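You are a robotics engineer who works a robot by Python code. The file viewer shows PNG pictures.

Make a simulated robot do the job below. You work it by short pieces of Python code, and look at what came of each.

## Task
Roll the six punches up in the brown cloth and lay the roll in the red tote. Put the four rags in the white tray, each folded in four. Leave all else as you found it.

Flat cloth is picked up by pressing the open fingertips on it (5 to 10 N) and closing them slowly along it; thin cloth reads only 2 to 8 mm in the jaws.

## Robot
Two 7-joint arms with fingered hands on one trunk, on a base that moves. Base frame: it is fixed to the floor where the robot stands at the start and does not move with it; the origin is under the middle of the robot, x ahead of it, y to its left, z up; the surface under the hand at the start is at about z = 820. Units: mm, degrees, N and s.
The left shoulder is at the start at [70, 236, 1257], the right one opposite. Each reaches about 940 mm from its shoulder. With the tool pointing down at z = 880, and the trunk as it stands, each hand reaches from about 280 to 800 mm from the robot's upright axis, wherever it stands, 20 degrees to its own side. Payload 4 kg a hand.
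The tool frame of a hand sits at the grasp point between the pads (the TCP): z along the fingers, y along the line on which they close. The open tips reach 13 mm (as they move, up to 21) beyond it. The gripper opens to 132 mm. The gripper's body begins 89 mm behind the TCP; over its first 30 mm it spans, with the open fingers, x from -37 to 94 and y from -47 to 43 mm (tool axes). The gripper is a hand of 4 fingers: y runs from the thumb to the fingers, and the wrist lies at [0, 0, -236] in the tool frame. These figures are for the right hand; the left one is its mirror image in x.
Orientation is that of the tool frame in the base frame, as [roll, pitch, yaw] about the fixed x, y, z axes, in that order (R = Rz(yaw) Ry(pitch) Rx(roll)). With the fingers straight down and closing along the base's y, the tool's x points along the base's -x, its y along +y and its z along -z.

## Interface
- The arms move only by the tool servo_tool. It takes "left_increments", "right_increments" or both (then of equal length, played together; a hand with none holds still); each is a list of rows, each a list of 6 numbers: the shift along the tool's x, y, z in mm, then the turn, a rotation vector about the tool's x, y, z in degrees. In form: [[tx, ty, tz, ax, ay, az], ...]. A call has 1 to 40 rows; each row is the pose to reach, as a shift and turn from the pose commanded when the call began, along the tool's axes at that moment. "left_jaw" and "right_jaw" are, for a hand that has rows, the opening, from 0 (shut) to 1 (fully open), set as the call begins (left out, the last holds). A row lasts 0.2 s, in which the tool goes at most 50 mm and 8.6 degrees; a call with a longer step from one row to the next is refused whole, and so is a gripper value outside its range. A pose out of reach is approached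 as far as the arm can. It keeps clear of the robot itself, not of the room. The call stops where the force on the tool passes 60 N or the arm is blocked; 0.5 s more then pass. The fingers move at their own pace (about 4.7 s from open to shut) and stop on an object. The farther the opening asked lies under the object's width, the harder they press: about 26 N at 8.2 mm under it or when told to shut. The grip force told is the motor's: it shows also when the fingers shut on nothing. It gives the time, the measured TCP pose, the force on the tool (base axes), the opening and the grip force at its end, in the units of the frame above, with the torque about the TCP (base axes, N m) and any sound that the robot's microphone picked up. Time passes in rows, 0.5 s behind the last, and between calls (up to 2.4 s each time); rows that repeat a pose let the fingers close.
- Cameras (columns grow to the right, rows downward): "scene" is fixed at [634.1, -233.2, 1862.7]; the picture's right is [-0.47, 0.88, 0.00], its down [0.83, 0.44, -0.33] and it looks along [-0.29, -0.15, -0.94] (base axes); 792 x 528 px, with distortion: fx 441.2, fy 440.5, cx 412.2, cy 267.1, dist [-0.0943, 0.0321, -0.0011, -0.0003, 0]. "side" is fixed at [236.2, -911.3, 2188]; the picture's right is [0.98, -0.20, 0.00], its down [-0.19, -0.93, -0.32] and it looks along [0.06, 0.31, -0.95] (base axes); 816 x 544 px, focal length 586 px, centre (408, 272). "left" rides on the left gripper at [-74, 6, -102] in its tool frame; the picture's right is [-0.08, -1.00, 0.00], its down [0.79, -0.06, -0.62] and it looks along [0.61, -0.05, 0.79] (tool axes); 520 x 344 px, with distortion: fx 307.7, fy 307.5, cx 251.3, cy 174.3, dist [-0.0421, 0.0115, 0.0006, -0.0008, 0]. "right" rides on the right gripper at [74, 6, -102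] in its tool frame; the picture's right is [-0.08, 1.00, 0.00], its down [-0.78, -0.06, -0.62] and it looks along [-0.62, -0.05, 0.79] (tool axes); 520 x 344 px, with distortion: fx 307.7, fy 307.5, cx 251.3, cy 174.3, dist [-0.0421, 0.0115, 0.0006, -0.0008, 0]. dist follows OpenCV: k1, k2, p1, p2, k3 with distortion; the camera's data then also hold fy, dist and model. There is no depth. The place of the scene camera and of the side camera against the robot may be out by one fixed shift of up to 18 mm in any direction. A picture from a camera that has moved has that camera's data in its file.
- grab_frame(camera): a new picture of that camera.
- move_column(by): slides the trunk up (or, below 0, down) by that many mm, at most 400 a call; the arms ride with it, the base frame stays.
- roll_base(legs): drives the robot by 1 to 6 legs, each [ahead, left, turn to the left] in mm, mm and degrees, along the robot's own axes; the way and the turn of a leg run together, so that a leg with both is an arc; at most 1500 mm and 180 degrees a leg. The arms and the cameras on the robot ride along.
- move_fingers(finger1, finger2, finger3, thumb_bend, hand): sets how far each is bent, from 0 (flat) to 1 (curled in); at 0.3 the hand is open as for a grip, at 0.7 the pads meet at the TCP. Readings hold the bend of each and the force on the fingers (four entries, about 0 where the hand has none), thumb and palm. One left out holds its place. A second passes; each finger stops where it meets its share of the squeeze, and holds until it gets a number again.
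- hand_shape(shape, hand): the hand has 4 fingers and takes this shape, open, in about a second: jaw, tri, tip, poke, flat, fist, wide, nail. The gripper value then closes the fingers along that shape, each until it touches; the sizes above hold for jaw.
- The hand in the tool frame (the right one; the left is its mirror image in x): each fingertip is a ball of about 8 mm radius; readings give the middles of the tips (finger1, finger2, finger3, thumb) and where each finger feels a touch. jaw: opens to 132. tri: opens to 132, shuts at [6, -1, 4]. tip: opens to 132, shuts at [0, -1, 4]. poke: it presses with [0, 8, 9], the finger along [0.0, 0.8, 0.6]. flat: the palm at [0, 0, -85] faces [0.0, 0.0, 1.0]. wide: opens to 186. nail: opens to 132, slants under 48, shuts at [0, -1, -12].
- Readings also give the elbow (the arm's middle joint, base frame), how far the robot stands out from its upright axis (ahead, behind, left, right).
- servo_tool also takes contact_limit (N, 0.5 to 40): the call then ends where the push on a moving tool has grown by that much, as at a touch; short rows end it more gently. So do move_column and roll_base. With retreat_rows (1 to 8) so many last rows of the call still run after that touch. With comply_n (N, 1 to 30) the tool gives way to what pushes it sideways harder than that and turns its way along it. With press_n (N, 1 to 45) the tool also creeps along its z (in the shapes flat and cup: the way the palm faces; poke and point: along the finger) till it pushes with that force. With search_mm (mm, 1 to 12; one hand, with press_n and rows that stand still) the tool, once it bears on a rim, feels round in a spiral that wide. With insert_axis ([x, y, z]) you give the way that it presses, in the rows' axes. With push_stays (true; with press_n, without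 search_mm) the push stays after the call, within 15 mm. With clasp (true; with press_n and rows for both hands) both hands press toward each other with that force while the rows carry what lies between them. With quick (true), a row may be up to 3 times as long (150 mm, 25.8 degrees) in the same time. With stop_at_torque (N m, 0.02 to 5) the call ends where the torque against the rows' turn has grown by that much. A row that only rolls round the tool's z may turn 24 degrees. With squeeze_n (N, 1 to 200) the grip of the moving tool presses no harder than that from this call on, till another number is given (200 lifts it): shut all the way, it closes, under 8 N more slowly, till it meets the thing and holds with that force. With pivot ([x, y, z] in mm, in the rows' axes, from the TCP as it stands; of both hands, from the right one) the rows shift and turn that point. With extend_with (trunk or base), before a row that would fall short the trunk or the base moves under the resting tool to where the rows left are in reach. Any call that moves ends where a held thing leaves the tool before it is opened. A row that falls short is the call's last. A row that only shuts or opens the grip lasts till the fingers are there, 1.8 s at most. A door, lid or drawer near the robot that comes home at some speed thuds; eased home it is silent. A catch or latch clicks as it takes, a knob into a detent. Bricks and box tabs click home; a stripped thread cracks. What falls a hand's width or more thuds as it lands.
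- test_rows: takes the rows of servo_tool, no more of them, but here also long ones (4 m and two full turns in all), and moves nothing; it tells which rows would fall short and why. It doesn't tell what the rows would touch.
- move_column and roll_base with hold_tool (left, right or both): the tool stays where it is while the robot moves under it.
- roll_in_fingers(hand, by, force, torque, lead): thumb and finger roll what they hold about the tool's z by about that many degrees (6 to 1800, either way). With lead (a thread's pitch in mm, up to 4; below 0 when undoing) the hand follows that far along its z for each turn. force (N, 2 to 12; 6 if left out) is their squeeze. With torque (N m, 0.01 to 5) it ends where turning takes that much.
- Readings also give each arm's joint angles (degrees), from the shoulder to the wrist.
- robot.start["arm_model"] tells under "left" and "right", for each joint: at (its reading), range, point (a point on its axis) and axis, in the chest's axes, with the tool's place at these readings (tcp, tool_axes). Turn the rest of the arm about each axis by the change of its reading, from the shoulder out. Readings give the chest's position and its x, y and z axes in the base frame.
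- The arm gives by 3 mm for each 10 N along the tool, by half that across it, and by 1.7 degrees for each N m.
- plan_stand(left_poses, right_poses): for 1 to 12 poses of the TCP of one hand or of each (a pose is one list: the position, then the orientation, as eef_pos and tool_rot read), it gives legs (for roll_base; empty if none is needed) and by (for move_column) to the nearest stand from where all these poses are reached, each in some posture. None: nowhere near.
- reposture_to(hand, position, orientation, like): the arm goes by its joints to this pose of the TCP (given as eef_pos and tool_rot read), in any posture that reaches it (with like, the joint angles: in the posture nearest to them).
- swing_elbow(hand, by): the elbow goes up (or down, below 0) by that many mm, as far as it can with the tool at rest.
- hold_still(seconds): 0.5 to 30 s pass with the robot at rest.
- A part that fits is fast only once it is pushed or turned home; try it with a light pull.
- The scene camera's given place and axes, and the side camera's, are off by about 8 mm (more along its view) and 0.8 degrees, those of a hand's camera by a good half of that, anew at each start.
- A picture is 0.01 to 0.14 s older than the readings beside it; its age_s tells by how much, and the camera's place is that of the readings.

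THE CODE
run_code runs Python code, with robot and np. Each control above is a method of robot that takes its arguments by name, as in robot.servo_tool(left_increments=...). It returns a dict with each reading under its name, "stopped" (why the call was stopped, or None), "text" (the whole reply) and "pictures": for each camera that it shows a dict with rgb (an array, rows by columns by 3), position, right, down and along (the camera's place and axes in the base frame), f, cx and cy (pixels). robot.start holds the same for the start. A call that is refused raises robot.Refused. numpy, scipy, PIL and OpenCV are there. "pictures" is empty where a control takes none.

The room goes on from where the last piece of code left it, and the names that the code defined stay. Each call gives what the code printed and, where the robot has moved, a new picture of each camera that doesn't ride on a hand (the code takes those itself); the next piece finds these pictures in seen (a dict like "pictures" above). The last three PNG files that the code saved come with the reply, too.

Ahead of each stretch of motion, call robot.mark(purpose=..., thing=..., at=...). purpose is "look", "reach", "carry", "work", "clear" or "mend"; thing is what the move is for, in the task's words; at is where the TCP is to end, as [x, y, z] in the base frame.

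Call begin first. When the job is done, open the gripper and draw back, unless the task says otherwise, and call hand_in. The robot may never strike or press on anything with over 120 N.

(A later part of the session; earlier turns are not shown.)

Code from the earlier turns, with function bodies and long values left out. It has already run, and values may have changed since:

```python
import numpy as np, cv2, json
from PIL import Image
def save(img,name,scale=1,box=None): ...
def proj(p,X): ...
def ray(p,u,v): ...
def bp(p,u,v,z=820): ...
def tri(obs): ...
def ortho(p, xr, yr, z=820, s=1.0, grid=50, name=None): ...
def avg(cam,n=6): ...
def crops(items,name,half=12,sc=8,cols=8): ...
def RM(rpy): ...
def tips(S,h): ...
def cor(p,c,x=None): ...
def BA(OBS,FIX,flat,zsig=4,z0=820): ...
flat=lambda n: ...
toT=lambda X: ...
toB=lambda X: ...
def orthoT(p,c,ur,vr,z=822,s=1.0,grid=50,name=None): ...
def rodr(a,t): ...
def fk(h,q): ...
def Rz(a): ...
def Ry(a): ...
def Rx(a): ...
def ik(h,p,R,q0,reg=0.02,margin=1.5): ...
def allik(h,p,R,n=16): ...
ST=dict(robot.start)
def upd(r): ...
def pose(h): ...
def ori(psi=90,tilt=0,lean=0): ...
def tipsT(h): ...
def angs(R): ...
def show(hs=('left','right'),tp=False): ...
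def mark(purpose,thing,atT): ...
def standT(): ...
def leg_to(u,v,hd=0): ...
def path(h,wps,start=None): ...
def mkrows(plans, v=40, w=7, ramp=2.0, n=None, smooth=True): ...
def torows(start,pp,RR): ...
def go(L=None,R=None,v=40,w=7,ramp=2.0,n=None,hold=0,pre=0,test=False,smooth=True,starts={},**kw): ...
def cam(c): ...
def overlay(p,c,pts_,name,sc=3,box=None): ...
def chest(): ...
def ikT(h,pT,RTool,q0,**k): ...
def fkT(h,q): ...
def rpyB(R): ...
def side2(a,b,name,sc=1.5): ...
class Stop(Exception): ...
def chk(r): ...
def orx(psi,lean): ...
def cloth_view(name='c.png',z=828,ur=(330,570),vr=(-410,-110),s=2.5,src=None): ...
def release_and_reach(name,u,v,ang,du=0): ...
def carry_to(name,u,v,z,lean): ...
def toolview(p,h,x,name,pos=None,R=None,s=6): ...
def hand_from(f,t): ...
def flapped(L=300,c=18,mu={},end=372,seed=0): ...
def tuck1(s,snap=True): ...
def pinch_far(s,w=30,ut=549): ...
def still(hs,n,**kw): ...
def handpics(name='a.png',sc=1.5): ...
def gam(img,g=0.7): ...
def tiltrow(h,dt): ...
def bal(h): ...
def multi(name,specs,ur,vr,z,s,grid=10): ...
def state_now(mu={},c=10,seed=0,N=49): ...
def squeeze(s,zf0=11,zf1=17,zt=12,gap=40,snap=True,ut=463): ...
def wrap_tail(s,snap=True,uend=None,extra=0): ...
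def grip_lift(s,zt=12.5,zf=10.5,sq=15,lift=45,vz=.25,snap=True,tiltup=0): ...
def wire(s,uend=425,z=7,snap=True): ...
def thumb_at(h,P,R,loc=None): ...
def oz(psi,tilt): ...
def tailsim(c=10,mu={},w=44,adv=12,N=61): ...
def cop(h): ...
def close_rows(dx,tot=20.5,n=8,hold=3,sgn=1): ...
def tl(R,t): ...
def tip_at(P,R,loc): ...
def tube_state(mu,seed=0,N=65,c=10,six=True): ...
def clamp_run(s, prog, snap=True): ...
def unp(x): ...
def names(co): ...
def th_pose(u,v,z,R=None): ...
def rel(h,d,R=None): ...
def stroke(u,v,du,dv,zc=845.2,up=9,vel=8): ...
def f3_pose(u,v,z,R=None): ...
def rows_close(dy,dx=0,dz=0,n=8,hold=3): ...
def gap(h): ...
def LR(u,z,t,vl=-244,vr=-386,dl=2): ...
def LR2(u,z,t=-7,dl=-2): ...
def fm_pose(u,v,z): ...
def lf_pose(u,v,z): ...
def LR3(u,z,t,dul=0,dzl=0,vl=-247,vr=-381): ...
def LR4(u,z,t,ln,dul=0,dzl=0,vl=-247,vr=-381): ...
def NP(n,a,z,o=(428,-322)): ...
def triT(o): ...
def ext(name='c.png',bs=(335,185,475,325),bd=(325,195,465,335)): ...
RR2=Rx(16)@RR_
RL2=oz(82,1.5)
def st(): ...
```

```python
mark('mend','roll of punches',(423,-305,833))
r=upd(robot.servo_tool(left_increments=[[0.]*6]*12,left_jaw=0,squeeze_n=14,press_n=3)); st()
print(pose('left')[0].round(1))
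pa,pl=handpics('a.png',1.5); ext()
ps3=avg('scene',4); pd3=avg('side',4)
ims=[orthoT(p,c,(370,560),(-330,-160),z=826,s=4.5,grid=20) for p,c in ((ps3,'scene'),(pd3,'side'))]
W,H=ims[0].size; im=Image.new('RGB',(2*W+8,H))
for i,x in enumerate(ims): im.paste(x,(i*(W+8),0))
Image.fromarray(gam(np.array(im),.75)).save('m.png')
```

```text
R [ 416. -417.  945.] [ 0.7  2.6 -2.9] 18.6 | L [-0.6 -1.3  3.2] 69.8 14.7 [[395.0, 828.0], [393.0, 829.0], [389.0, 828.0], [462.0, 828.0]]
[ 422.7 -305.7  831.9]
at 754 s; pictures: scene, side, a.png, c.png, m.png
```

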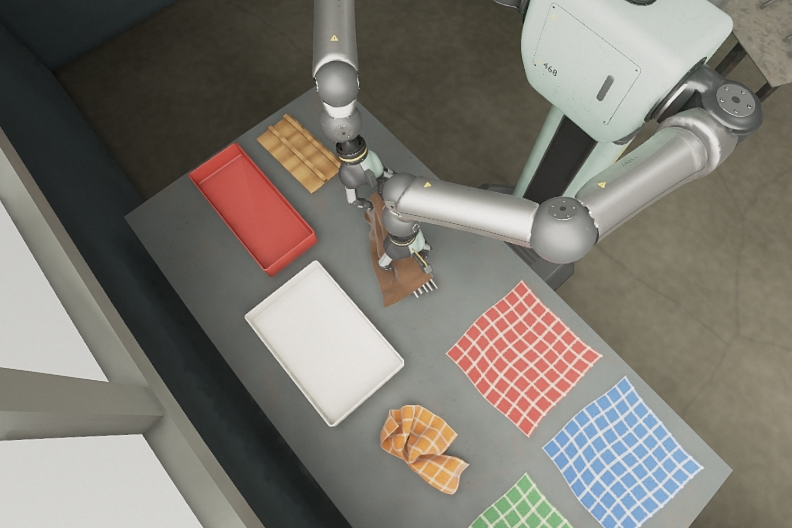

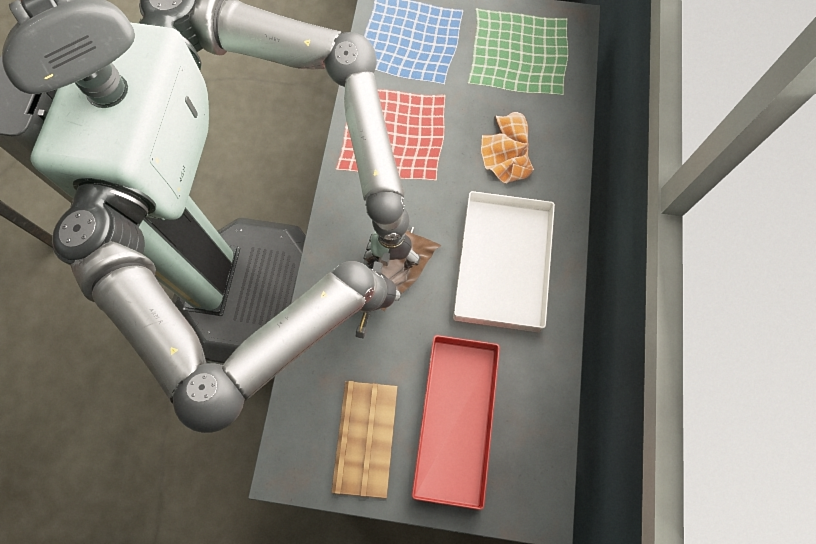

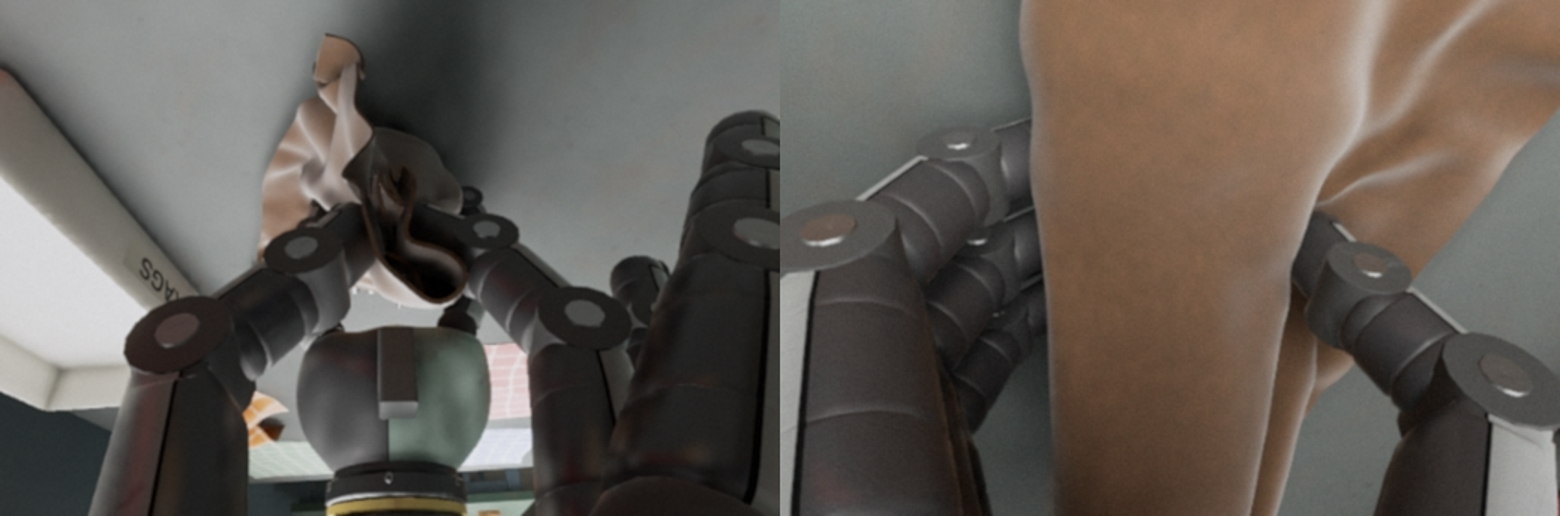

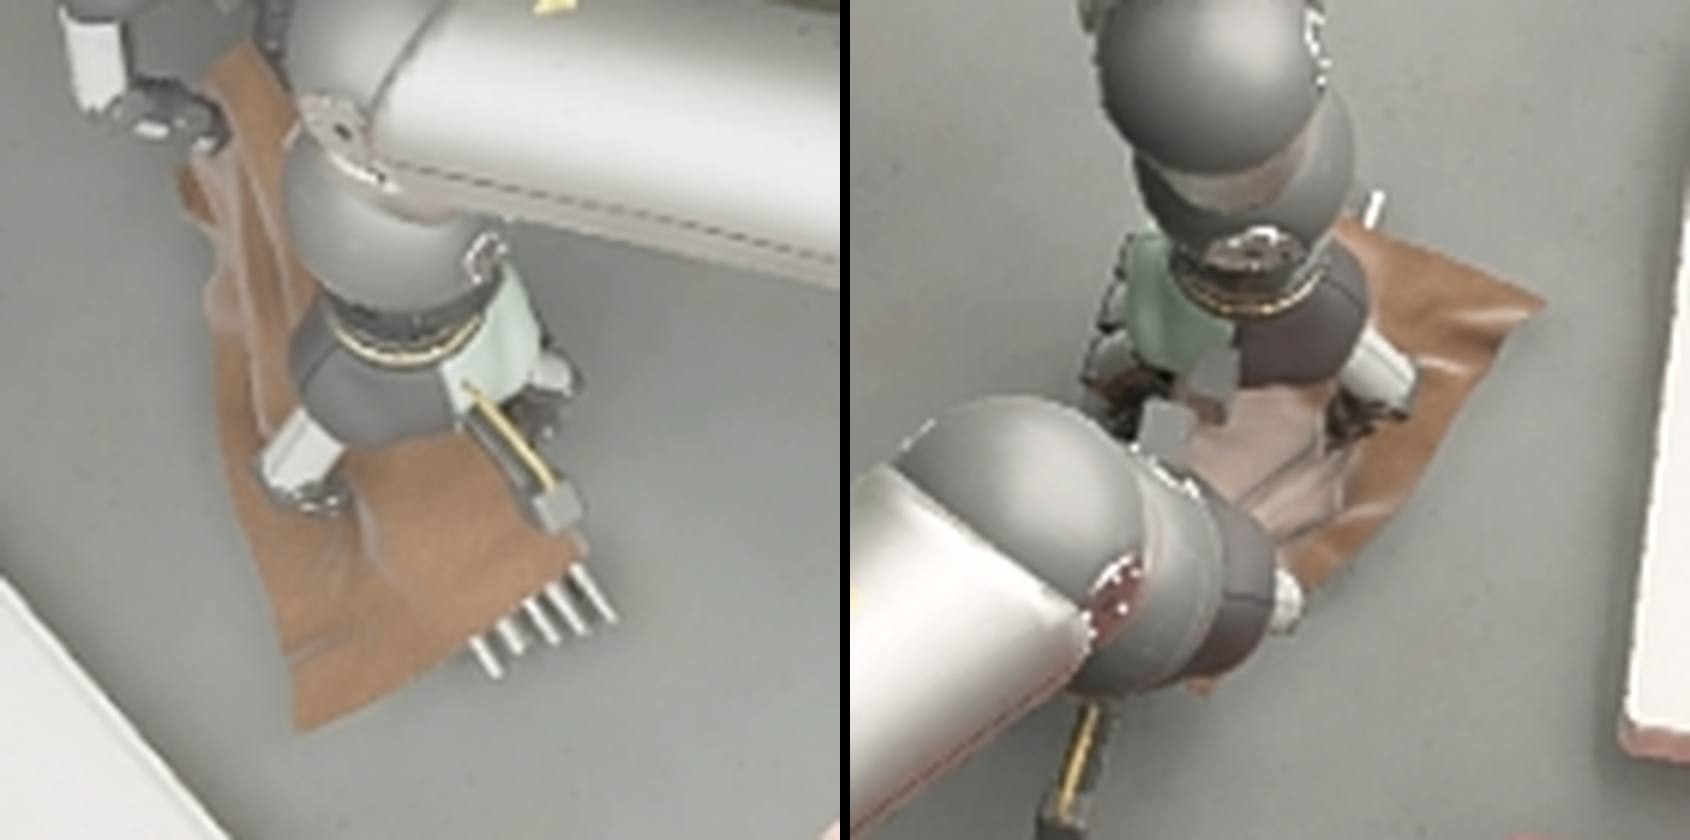

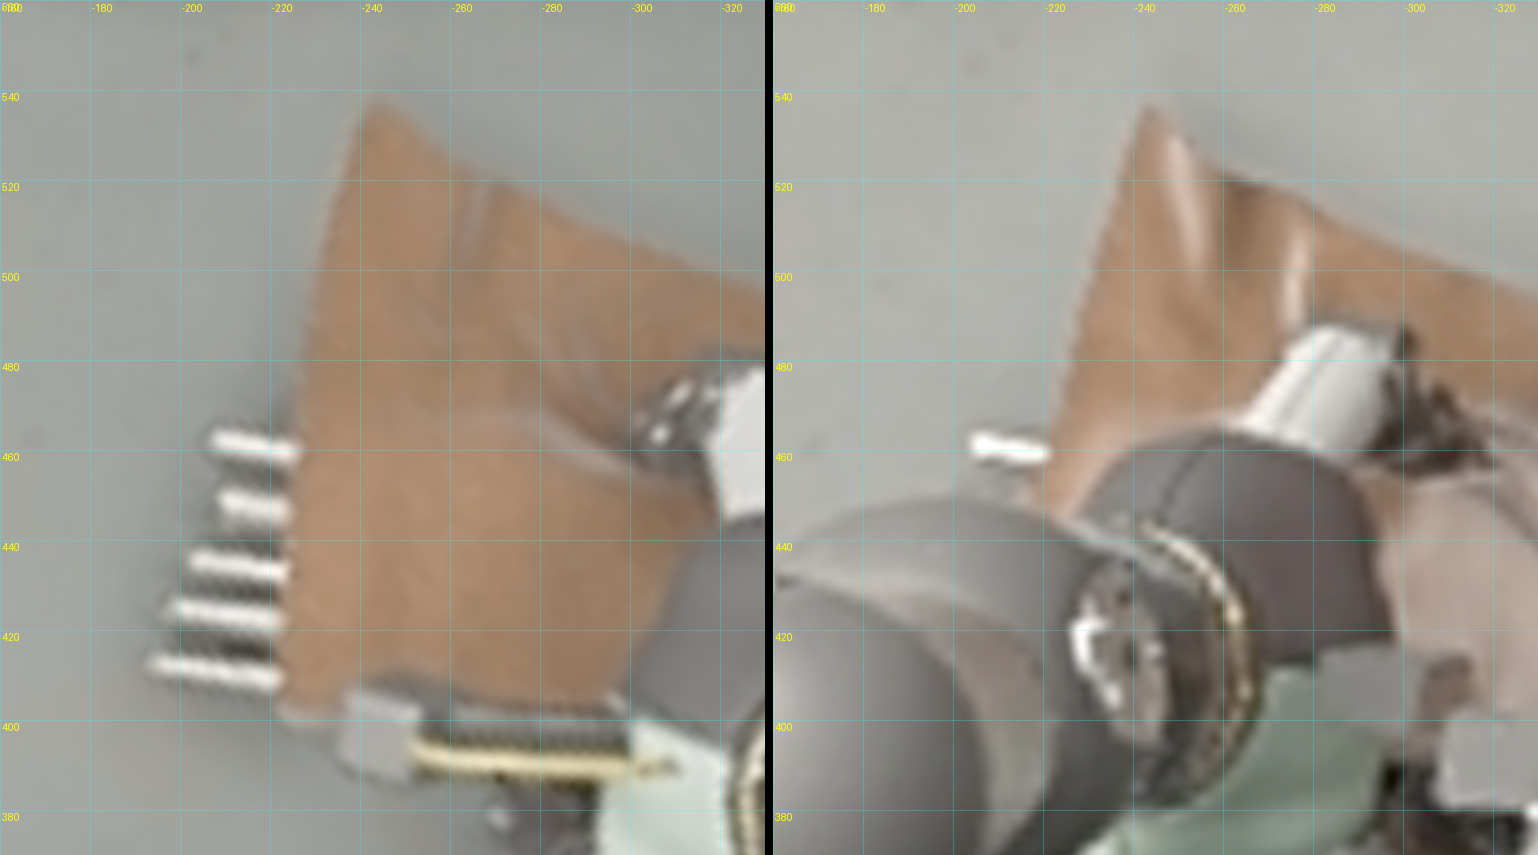

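```python
mark('mend','roll of punches',(402,-448,838))
RR_=oz(83,0)
chk(go(R=[((410,-434,905),Rx(12)@RR_),((405,-445,868),Rx(6)@RR_),((402,-448,839),RR_)],v=14))
st()
RP=oz(-8,0)
chk(go(L=[((423,-305,836),RL2)],n=4,left_jaw=0.62))
chk(go(L=[((425,-300,880),RL2),((432,-235,905),oz(60,0)),((440,-185,895),oz(40,0))],v=25))
show(tp=True)
pa,pl=handpics('a.png',1.5)
ps=avg('scene',4); pd=avg('side',4)
multi('m.png',[(ps,'scene'),(pd,'side')],(350,560),(-490,-170),826,3.0,20)
multi('h.png',[(pl,'left')],(370,540),(-330,-170),826,5.0,10)
```

```text
R [ 402. -448.  841.] [-0.1  1.4  1.5] 17.7 | L [-0.9 -1.7  3.9] 69.8 13.7 [[395.0, 828.0], [393.0, 829.0], [389.0, 828.0], [462.0, 828.0]]
left T [ 440.4 -184.3  894.9] psi,tilt,lean [39.6  0.2 -0.1] F [-0.1 -0.1  0.7] w 80.6 g 0.1 ff [0.0, 0.1, 0.1, 0.0, 0.0, 0.0] q [ 104.   15. -120.   92.  -63.   12.  -64.]
   tips [[-23.6, 48.8, 5.4], [0.5, 49.0, 5.3], [23.3, 49.5, 5.6], [-0.5, -50.2, 3.6]] bend [0.45, 0.45, 0.45, 0.46] T [[427.4, -131.7, 889.4], [408.7, -146.9, 889.6], [390.9, -161.1, 889.4], [472.7, -222.7, 891.3]]
right T [ 401.6 -448.4  840.3] psi,tilt,lean [82.9  0.  -0.1] F [-0.2  0.8  1.5] w 0.0 g 19.5 ff [0.0, 0.0, 0.1, 0.0, 0.0, 0.1] q [  94.   35. -115.  102.  -67.   -2.  -17.]
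   tips [[22.3, 88.7, -0.8], [-0.4, 11.0, 6.2], [-23.5, 77.9, 3.9], [0.4, -6.4, 3.0]] bend [0.15, 0.68, 0.27, 0.7] T [[310.8, -459.5, 841.1], [390.8, -446.6, 834.1], [327.2, -415.4, 836.4], [407.9, -449.6, 837.3]]
t 760.7 stopped None []
at 761 s; pictures: scene, side, a.png, m.png, h.png
```

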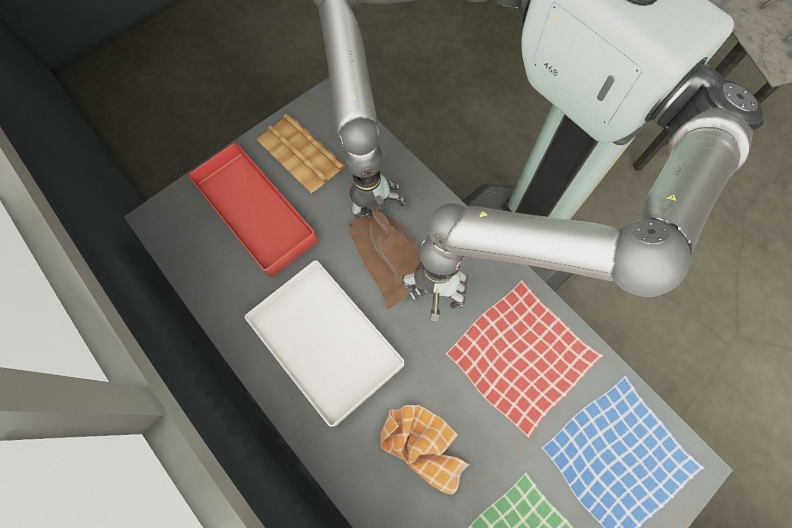

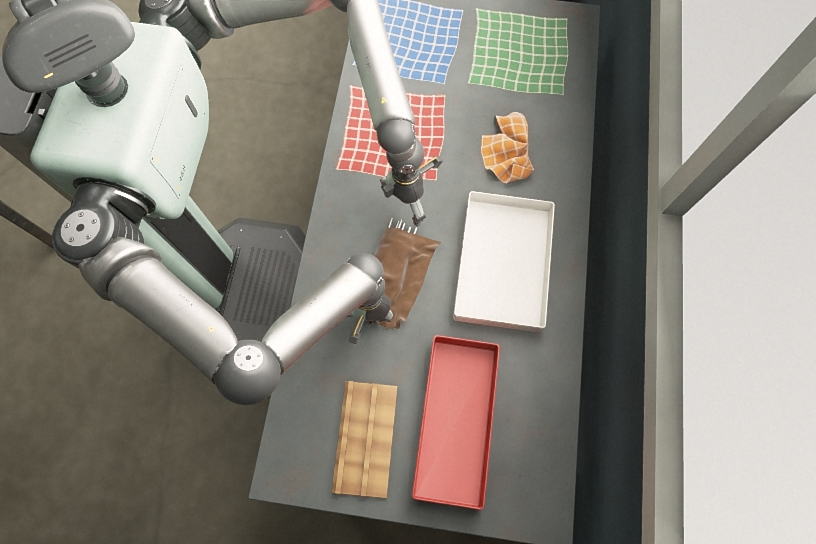

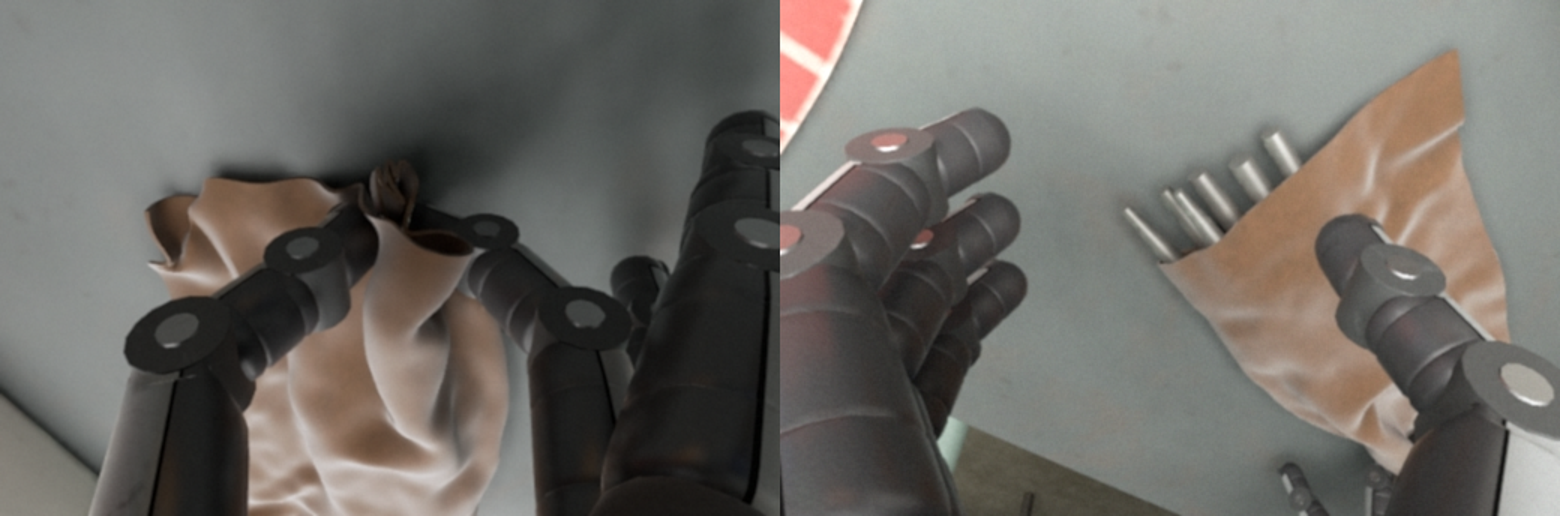

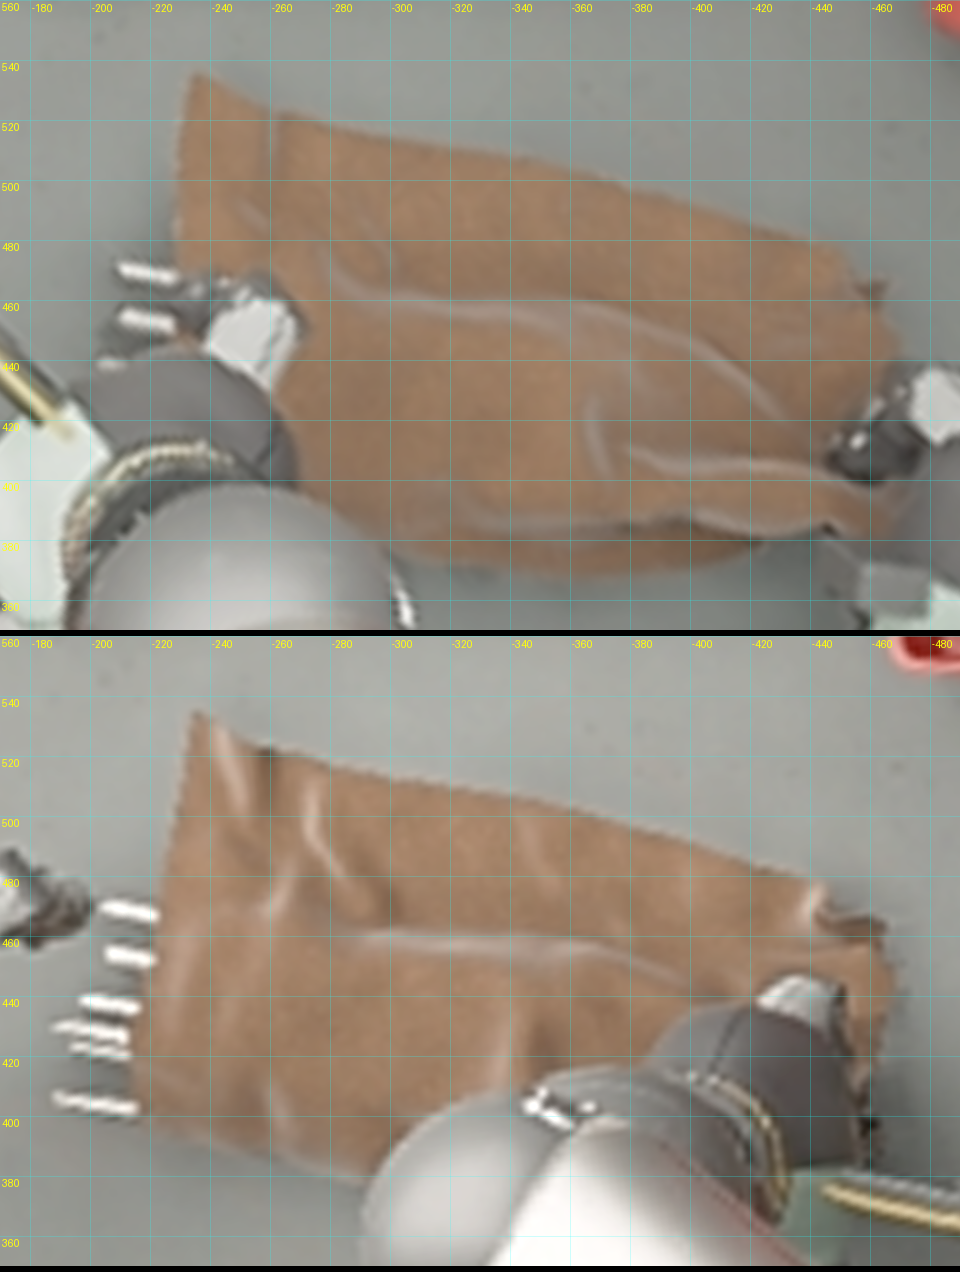

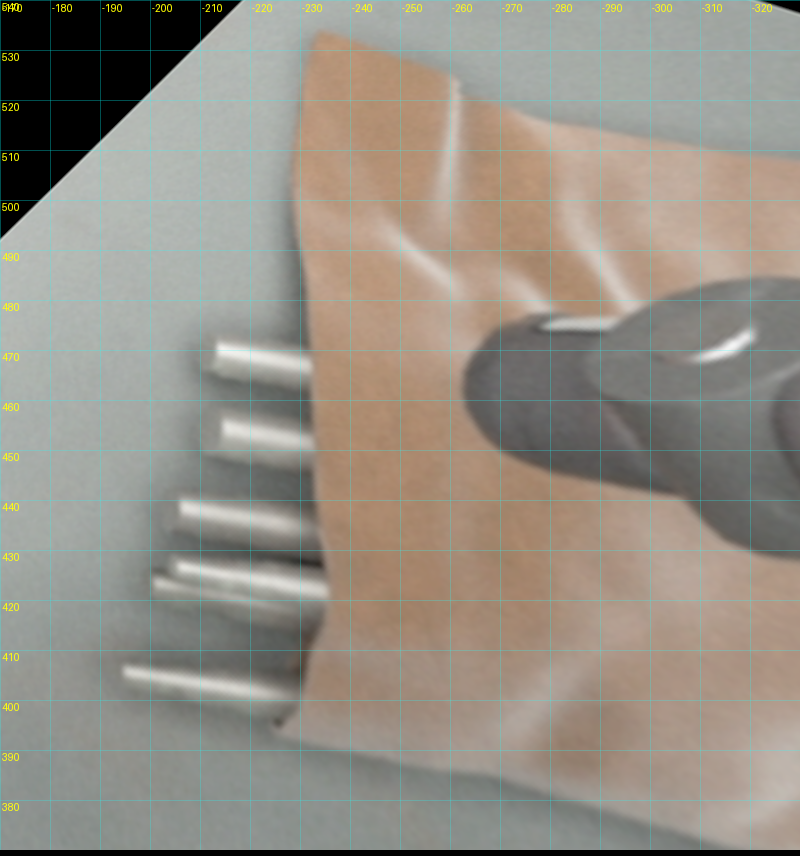

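```python
mark('look','roll of punches',(440,-160,862))
Rv=Rx(-32)@oz(80,0)
chk(go(L=[((441,-168,880),Rx(-16)@oz(60,0)),((440,-160,862),Rv)],v=20,left_jaw=0.9))
show(['left'],tp=True)
pl=avg('left',5)
save(gam(pl['rgb'],0.55),'l.png',3.2)
```

```text
left T [ 439.7 -160.6  861.2] psi,tilt,lean [ 79.9  -0.1 -32. ] F [0.1 0.1 0.6] w 119.3 g 0.1 ff [0.0, 0.1, 0.0, 0.0, 0.0, 0.0] q [  87.   43. -110.   96.  -43.   14.  -44.]
   tips [[-22.7, 66.8, 6.3], [0.3, 67.0, 5.5], [22.5, 67.4, 5.7], [0.1, -69.0, 4.3]] bend [0.34, 0.34, 0.34, 0.34] T [[378.0, -135.1, 837.7], [373.7, -153.9, 850.3], [369.4, -172.5, 861.7], [507.6, -173.2, 864.2]]
t 763.6 stopped None []
at 764 s; pictures: scene, side, l.png
```

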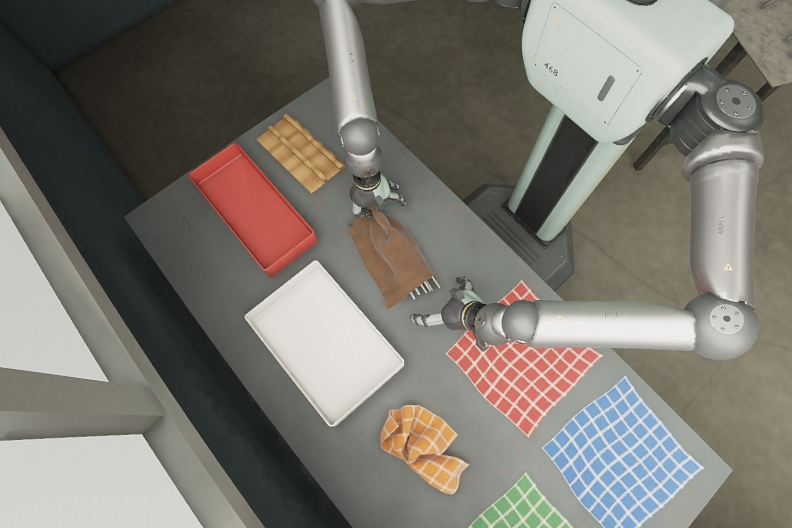

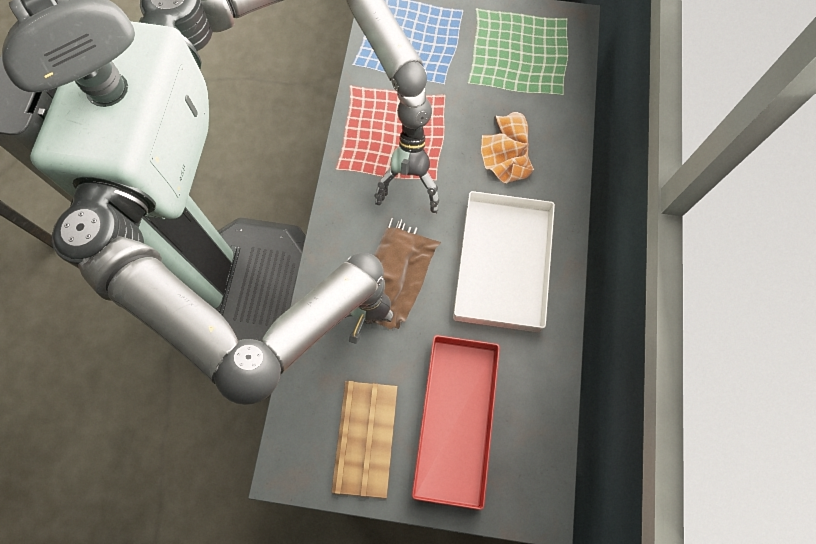

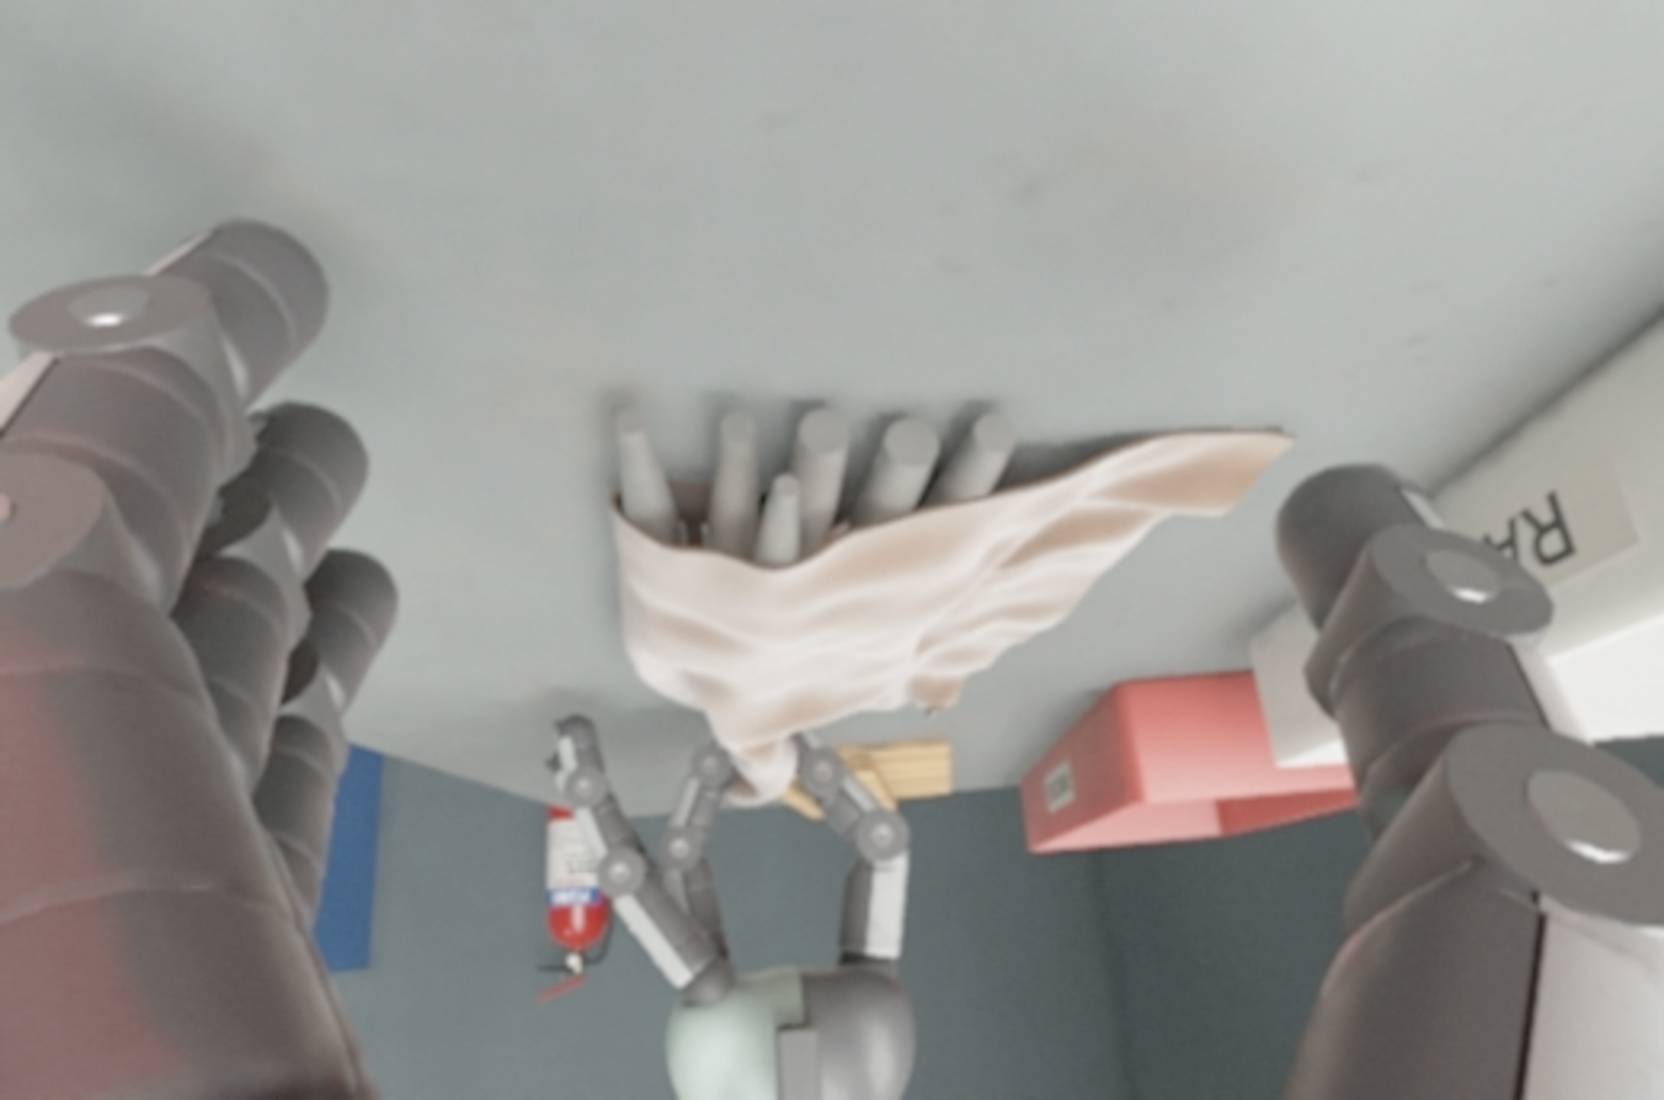

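```python
pl=avg('left',10)
save(gam(pl['rgb'],0.6),'l.png',9,(175,110,355,200))
pc=cor(pl,'left'); print(toT(pc['position']).round(0))
for nm,px,z in (('p1',(630,420),827),('p2',(737,425),827),('p3',(820,428),827),('p4',(912,440),827),('p5',(990,432),827),('p6',(787,487),838),('bottom edge',(690,483),821.5),('corner',(615,493),823),('shadow far',(1030,475),821)):
    print(nm,toT(bp(pc,px[0]/3.2,px[1]/3.2,z)).round(1))
```

```text
[444. -48. 908.]
p1 [ 406.1 -194.9  827. ]
p2 [ 423.7 -200.2  827. ]
p3 [ 437.9 -204.2  827. ]
p4 [ 454.3 -212.2  827. ]
p5 [ 468.6 -211.7  827. ]
p6 [ 431.5 -203.8  838. ]
bottom edge [ 408.7 -234.2  821.5]
corner [ 393.1 -232.6  823. ]
shadow far [ 481.  -246.3  821. ]
at 764 s; pictures: l.png
```

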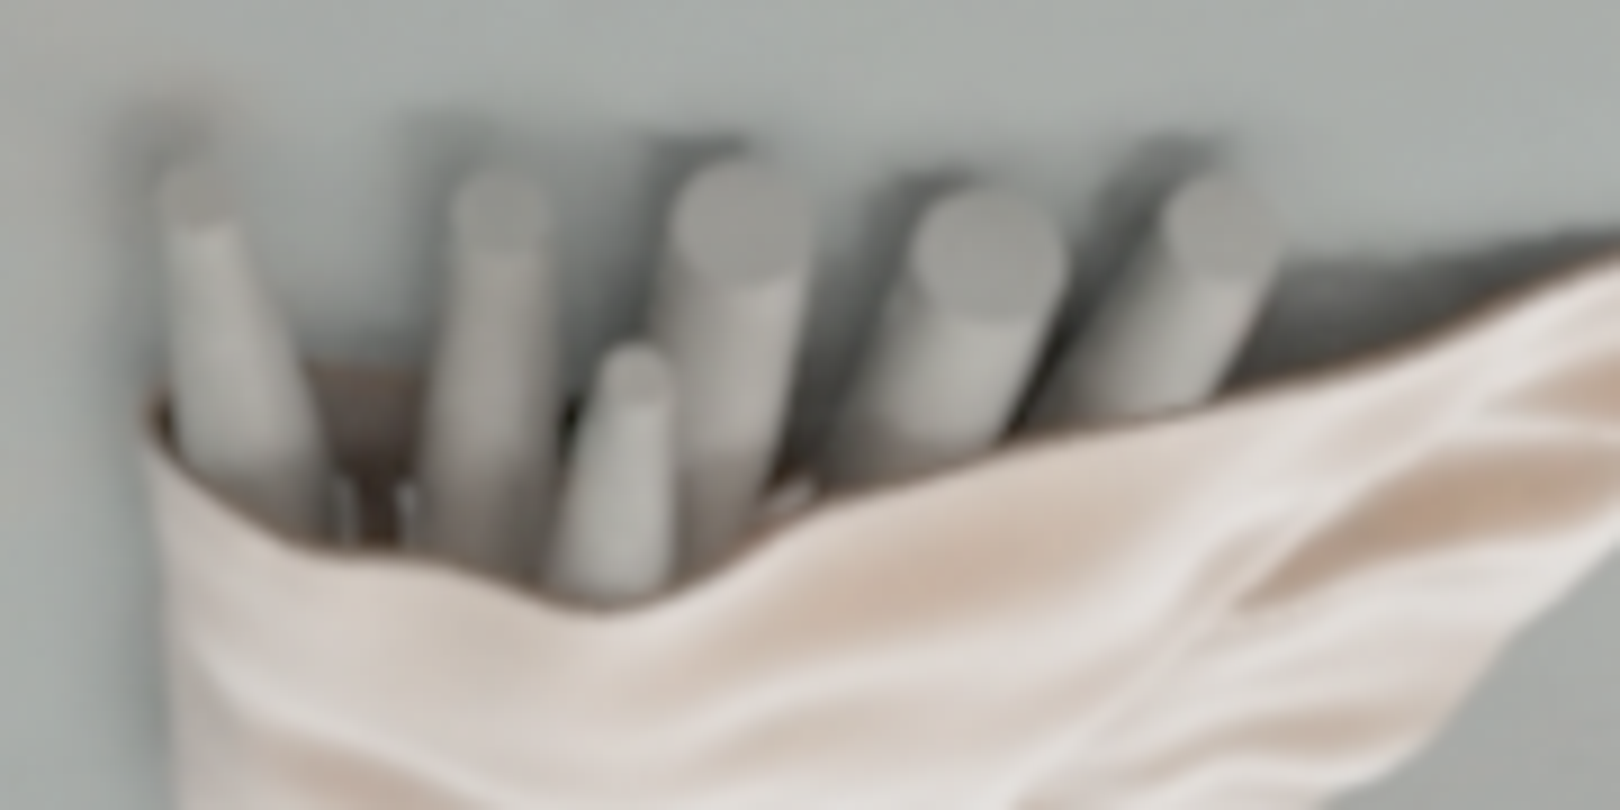

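```python
mark('mend','brown cloth',(440,-440,890))
upd(robot.hand_shape(shape='jaw',hand='right'))
pR,_=pose('right')
chk(go(R=[(pR+np.array([3,0,35]),RR_),((425,-462,905),oz(70,0))],
       L=[((465,-185,890),Rx(-15)@oz(50,0)),((505,-235,900),oz(5,0))],v=22,left_jaw=0.32,right_jaw=0.7))
show()
pa,pl=handpics('a.png',1.5)
ps=avg('scene',4); pd=avg('side',4)
multi('m.png',[(ps,'scene'),(pd,'side')],(350,560),(-500,-180),826,3.0,20)
multi('h.png',[(pa,'right'),(pl,'left')],(350,560),(-500,-180),824,3.0,20)
```

```text
left T [ 506.3 -235.   900.2] psi,tilt,lean [ 5.5 -0.3  0. ] F [0.1 0.3 0.4] w 42.8 g 0.0 ff [0.1, 0.1, 0.0, 0.0, 0.1, 0.0] q [ 105.    1. -127.   71.  -58.   25. -102.]
right T [ 425.  -463.2  905. ] psi,tilt,lean [70.   0.2  0.1] F [-0.2  0.9  0.9] w 91.5 g 0.1 ff [0.0, 0.1, 0.0, 0.1, 0.0, 0.1] q [ 103.   36. -116.  101.  -70.    7.   -6.]
t 768.6 stopped None []
at 769 s; pictures: scene, side, a.png, m.png, h.png
```

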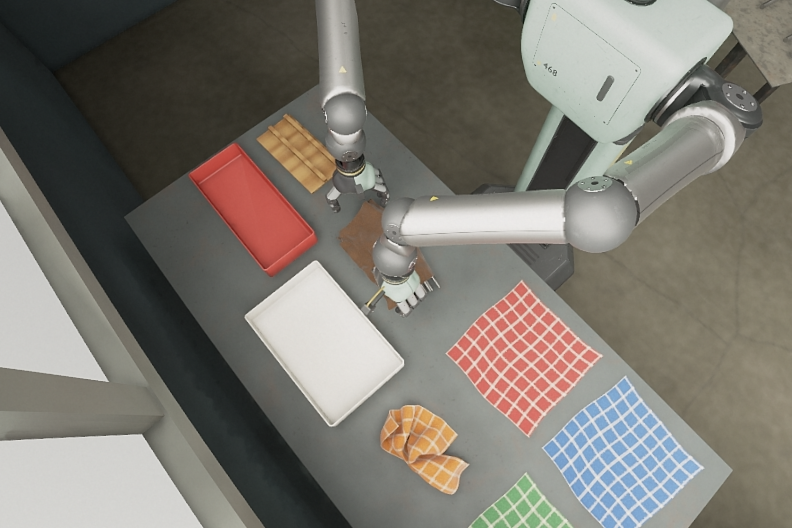

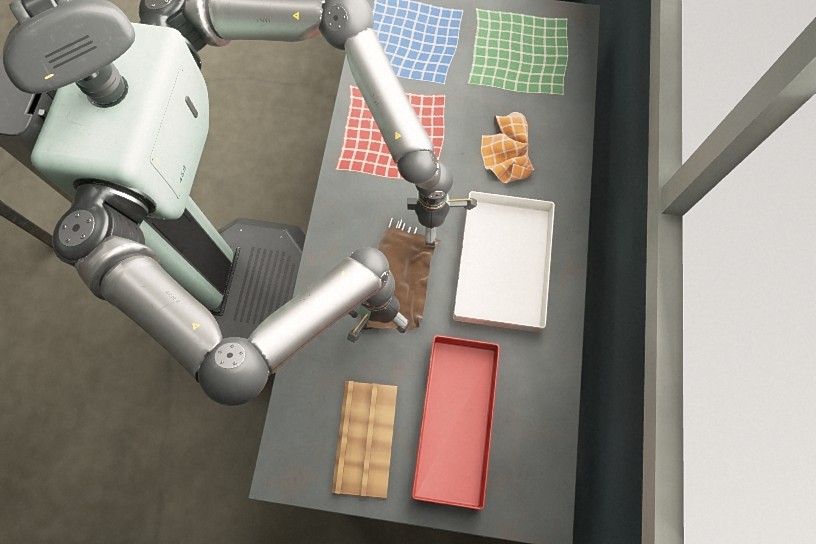

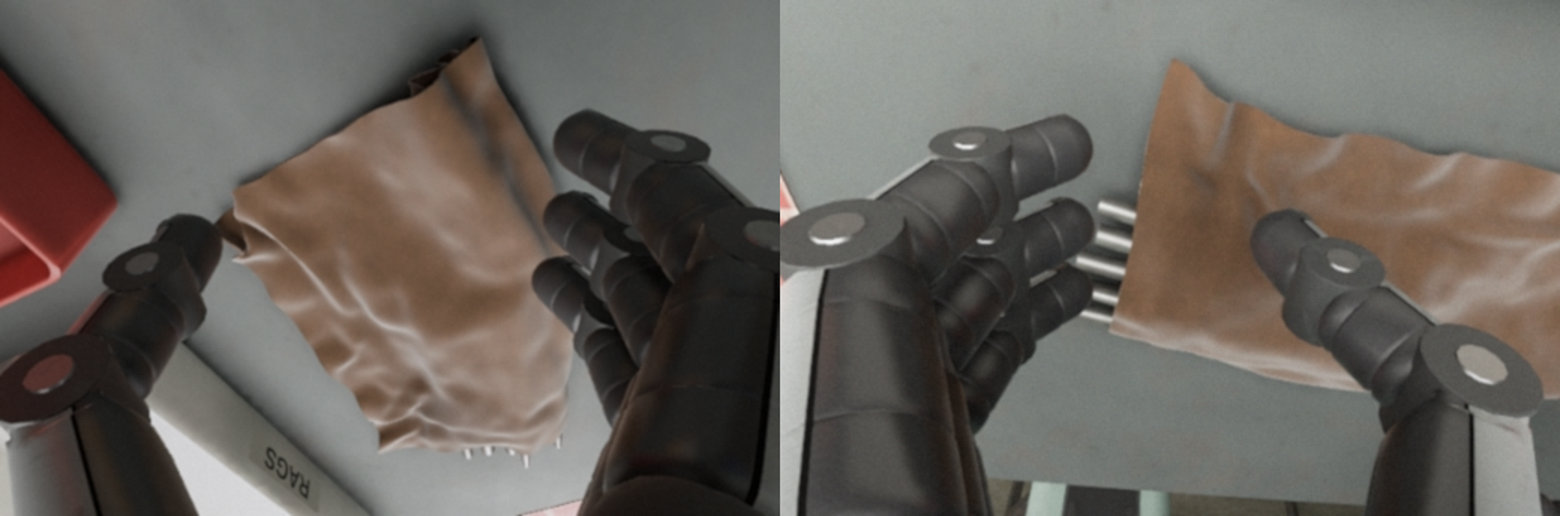

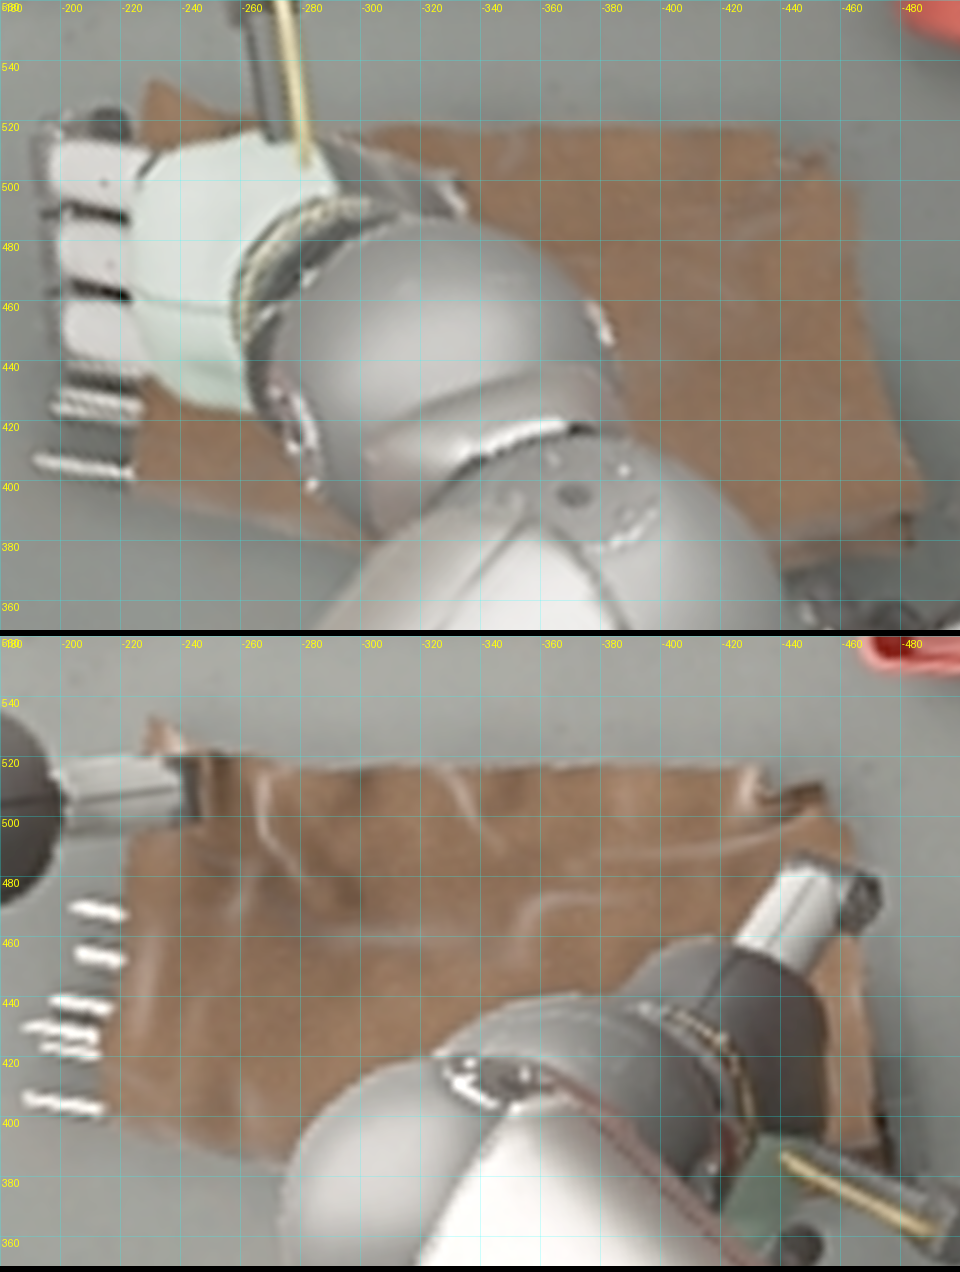

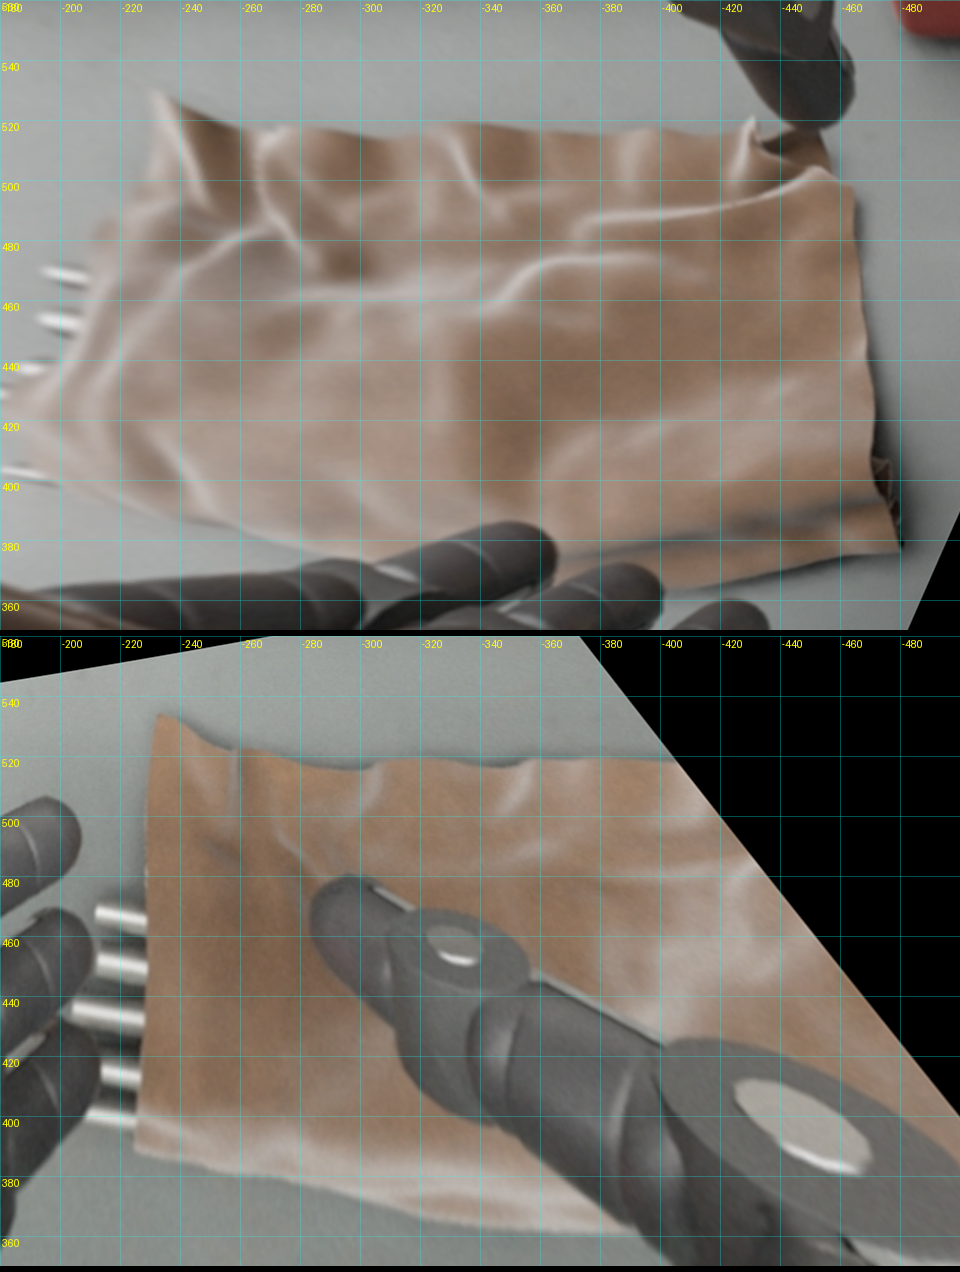

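```python
print([ (j['range']) for j in robot.start['arm_model']['left']['joints']] if 'joints' in robot.start['arm_model']['left'] else robot.start['arm_model']['left'])
RLp=Rx(-3)@oz(0,0); RRp=Rx(3)@oz(0,0)
go(L=[((505,-266,834),RLp),((440,-270,950),RLp),((240,-265,840),RLp)],R=[((503,-424,836),RRp),((440,-420,950),RRp),((230,-420,840),RRp)],v=40,test=True)
```

```text
{'at': [115.74, 6.08, -113.28, 90.08, -69.71, 25.97, -96.56], 'range': [[-66.0, 170.0], [-23.0, 147.0], [-147.0, 147.0], [2.0, 144.0], [-84.0, 84.0], [-115.0, 115.0], [-172.0, 172.0]], 'point': [[66.3, 164.6, 0.2], [66.3, 237.8, 0.0], [159.5, 248.9, 45.3], [385.2, 246.2, 141.1], [485.8, -6.6, 67.4], [519.6, -2.7, -3.3], [519.4, -2.7, -58.3]], 'axis': [[0.0, -1.0, 0.0018], [-0.437, 0.0017, 0.8995], [-0.8944, -0.1067, -0.4343], [0.3637, 0.3915, -0.8453], [-0.8948, -0.1055, -0.4339], [-0.1168, 0.9932, -0.0006], [0.0043, 0.0011, 1.0]], 'slides': [False, False, False, False, False, False, False], 'tcp': [518.6, -2.9, -239.7], 'tool_axes': [[-1.0, -0.0025, 0.0043], [-0.0025, 1.0, -0.0011], [-0.0043, -0.0011, -1.0]]}
25 rows: every row is in reach
left fingertips at the last pose, as now bent (base frame): [[167.0, -311.0, 835.0], [145.0, -303.0, 835.0], [124.0, -295.0, 835.0], [125.0, -359.0, 839.0]]
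right fingertips at the last pose, as now bent (base frame): [[72.0, -413.0, 837.0], [94.0, -421.0, 837.0], [115.0, -429.0, 837.0], [56.0, -524.0, 833.0]]
at 769 s; pictures: scene, side
```

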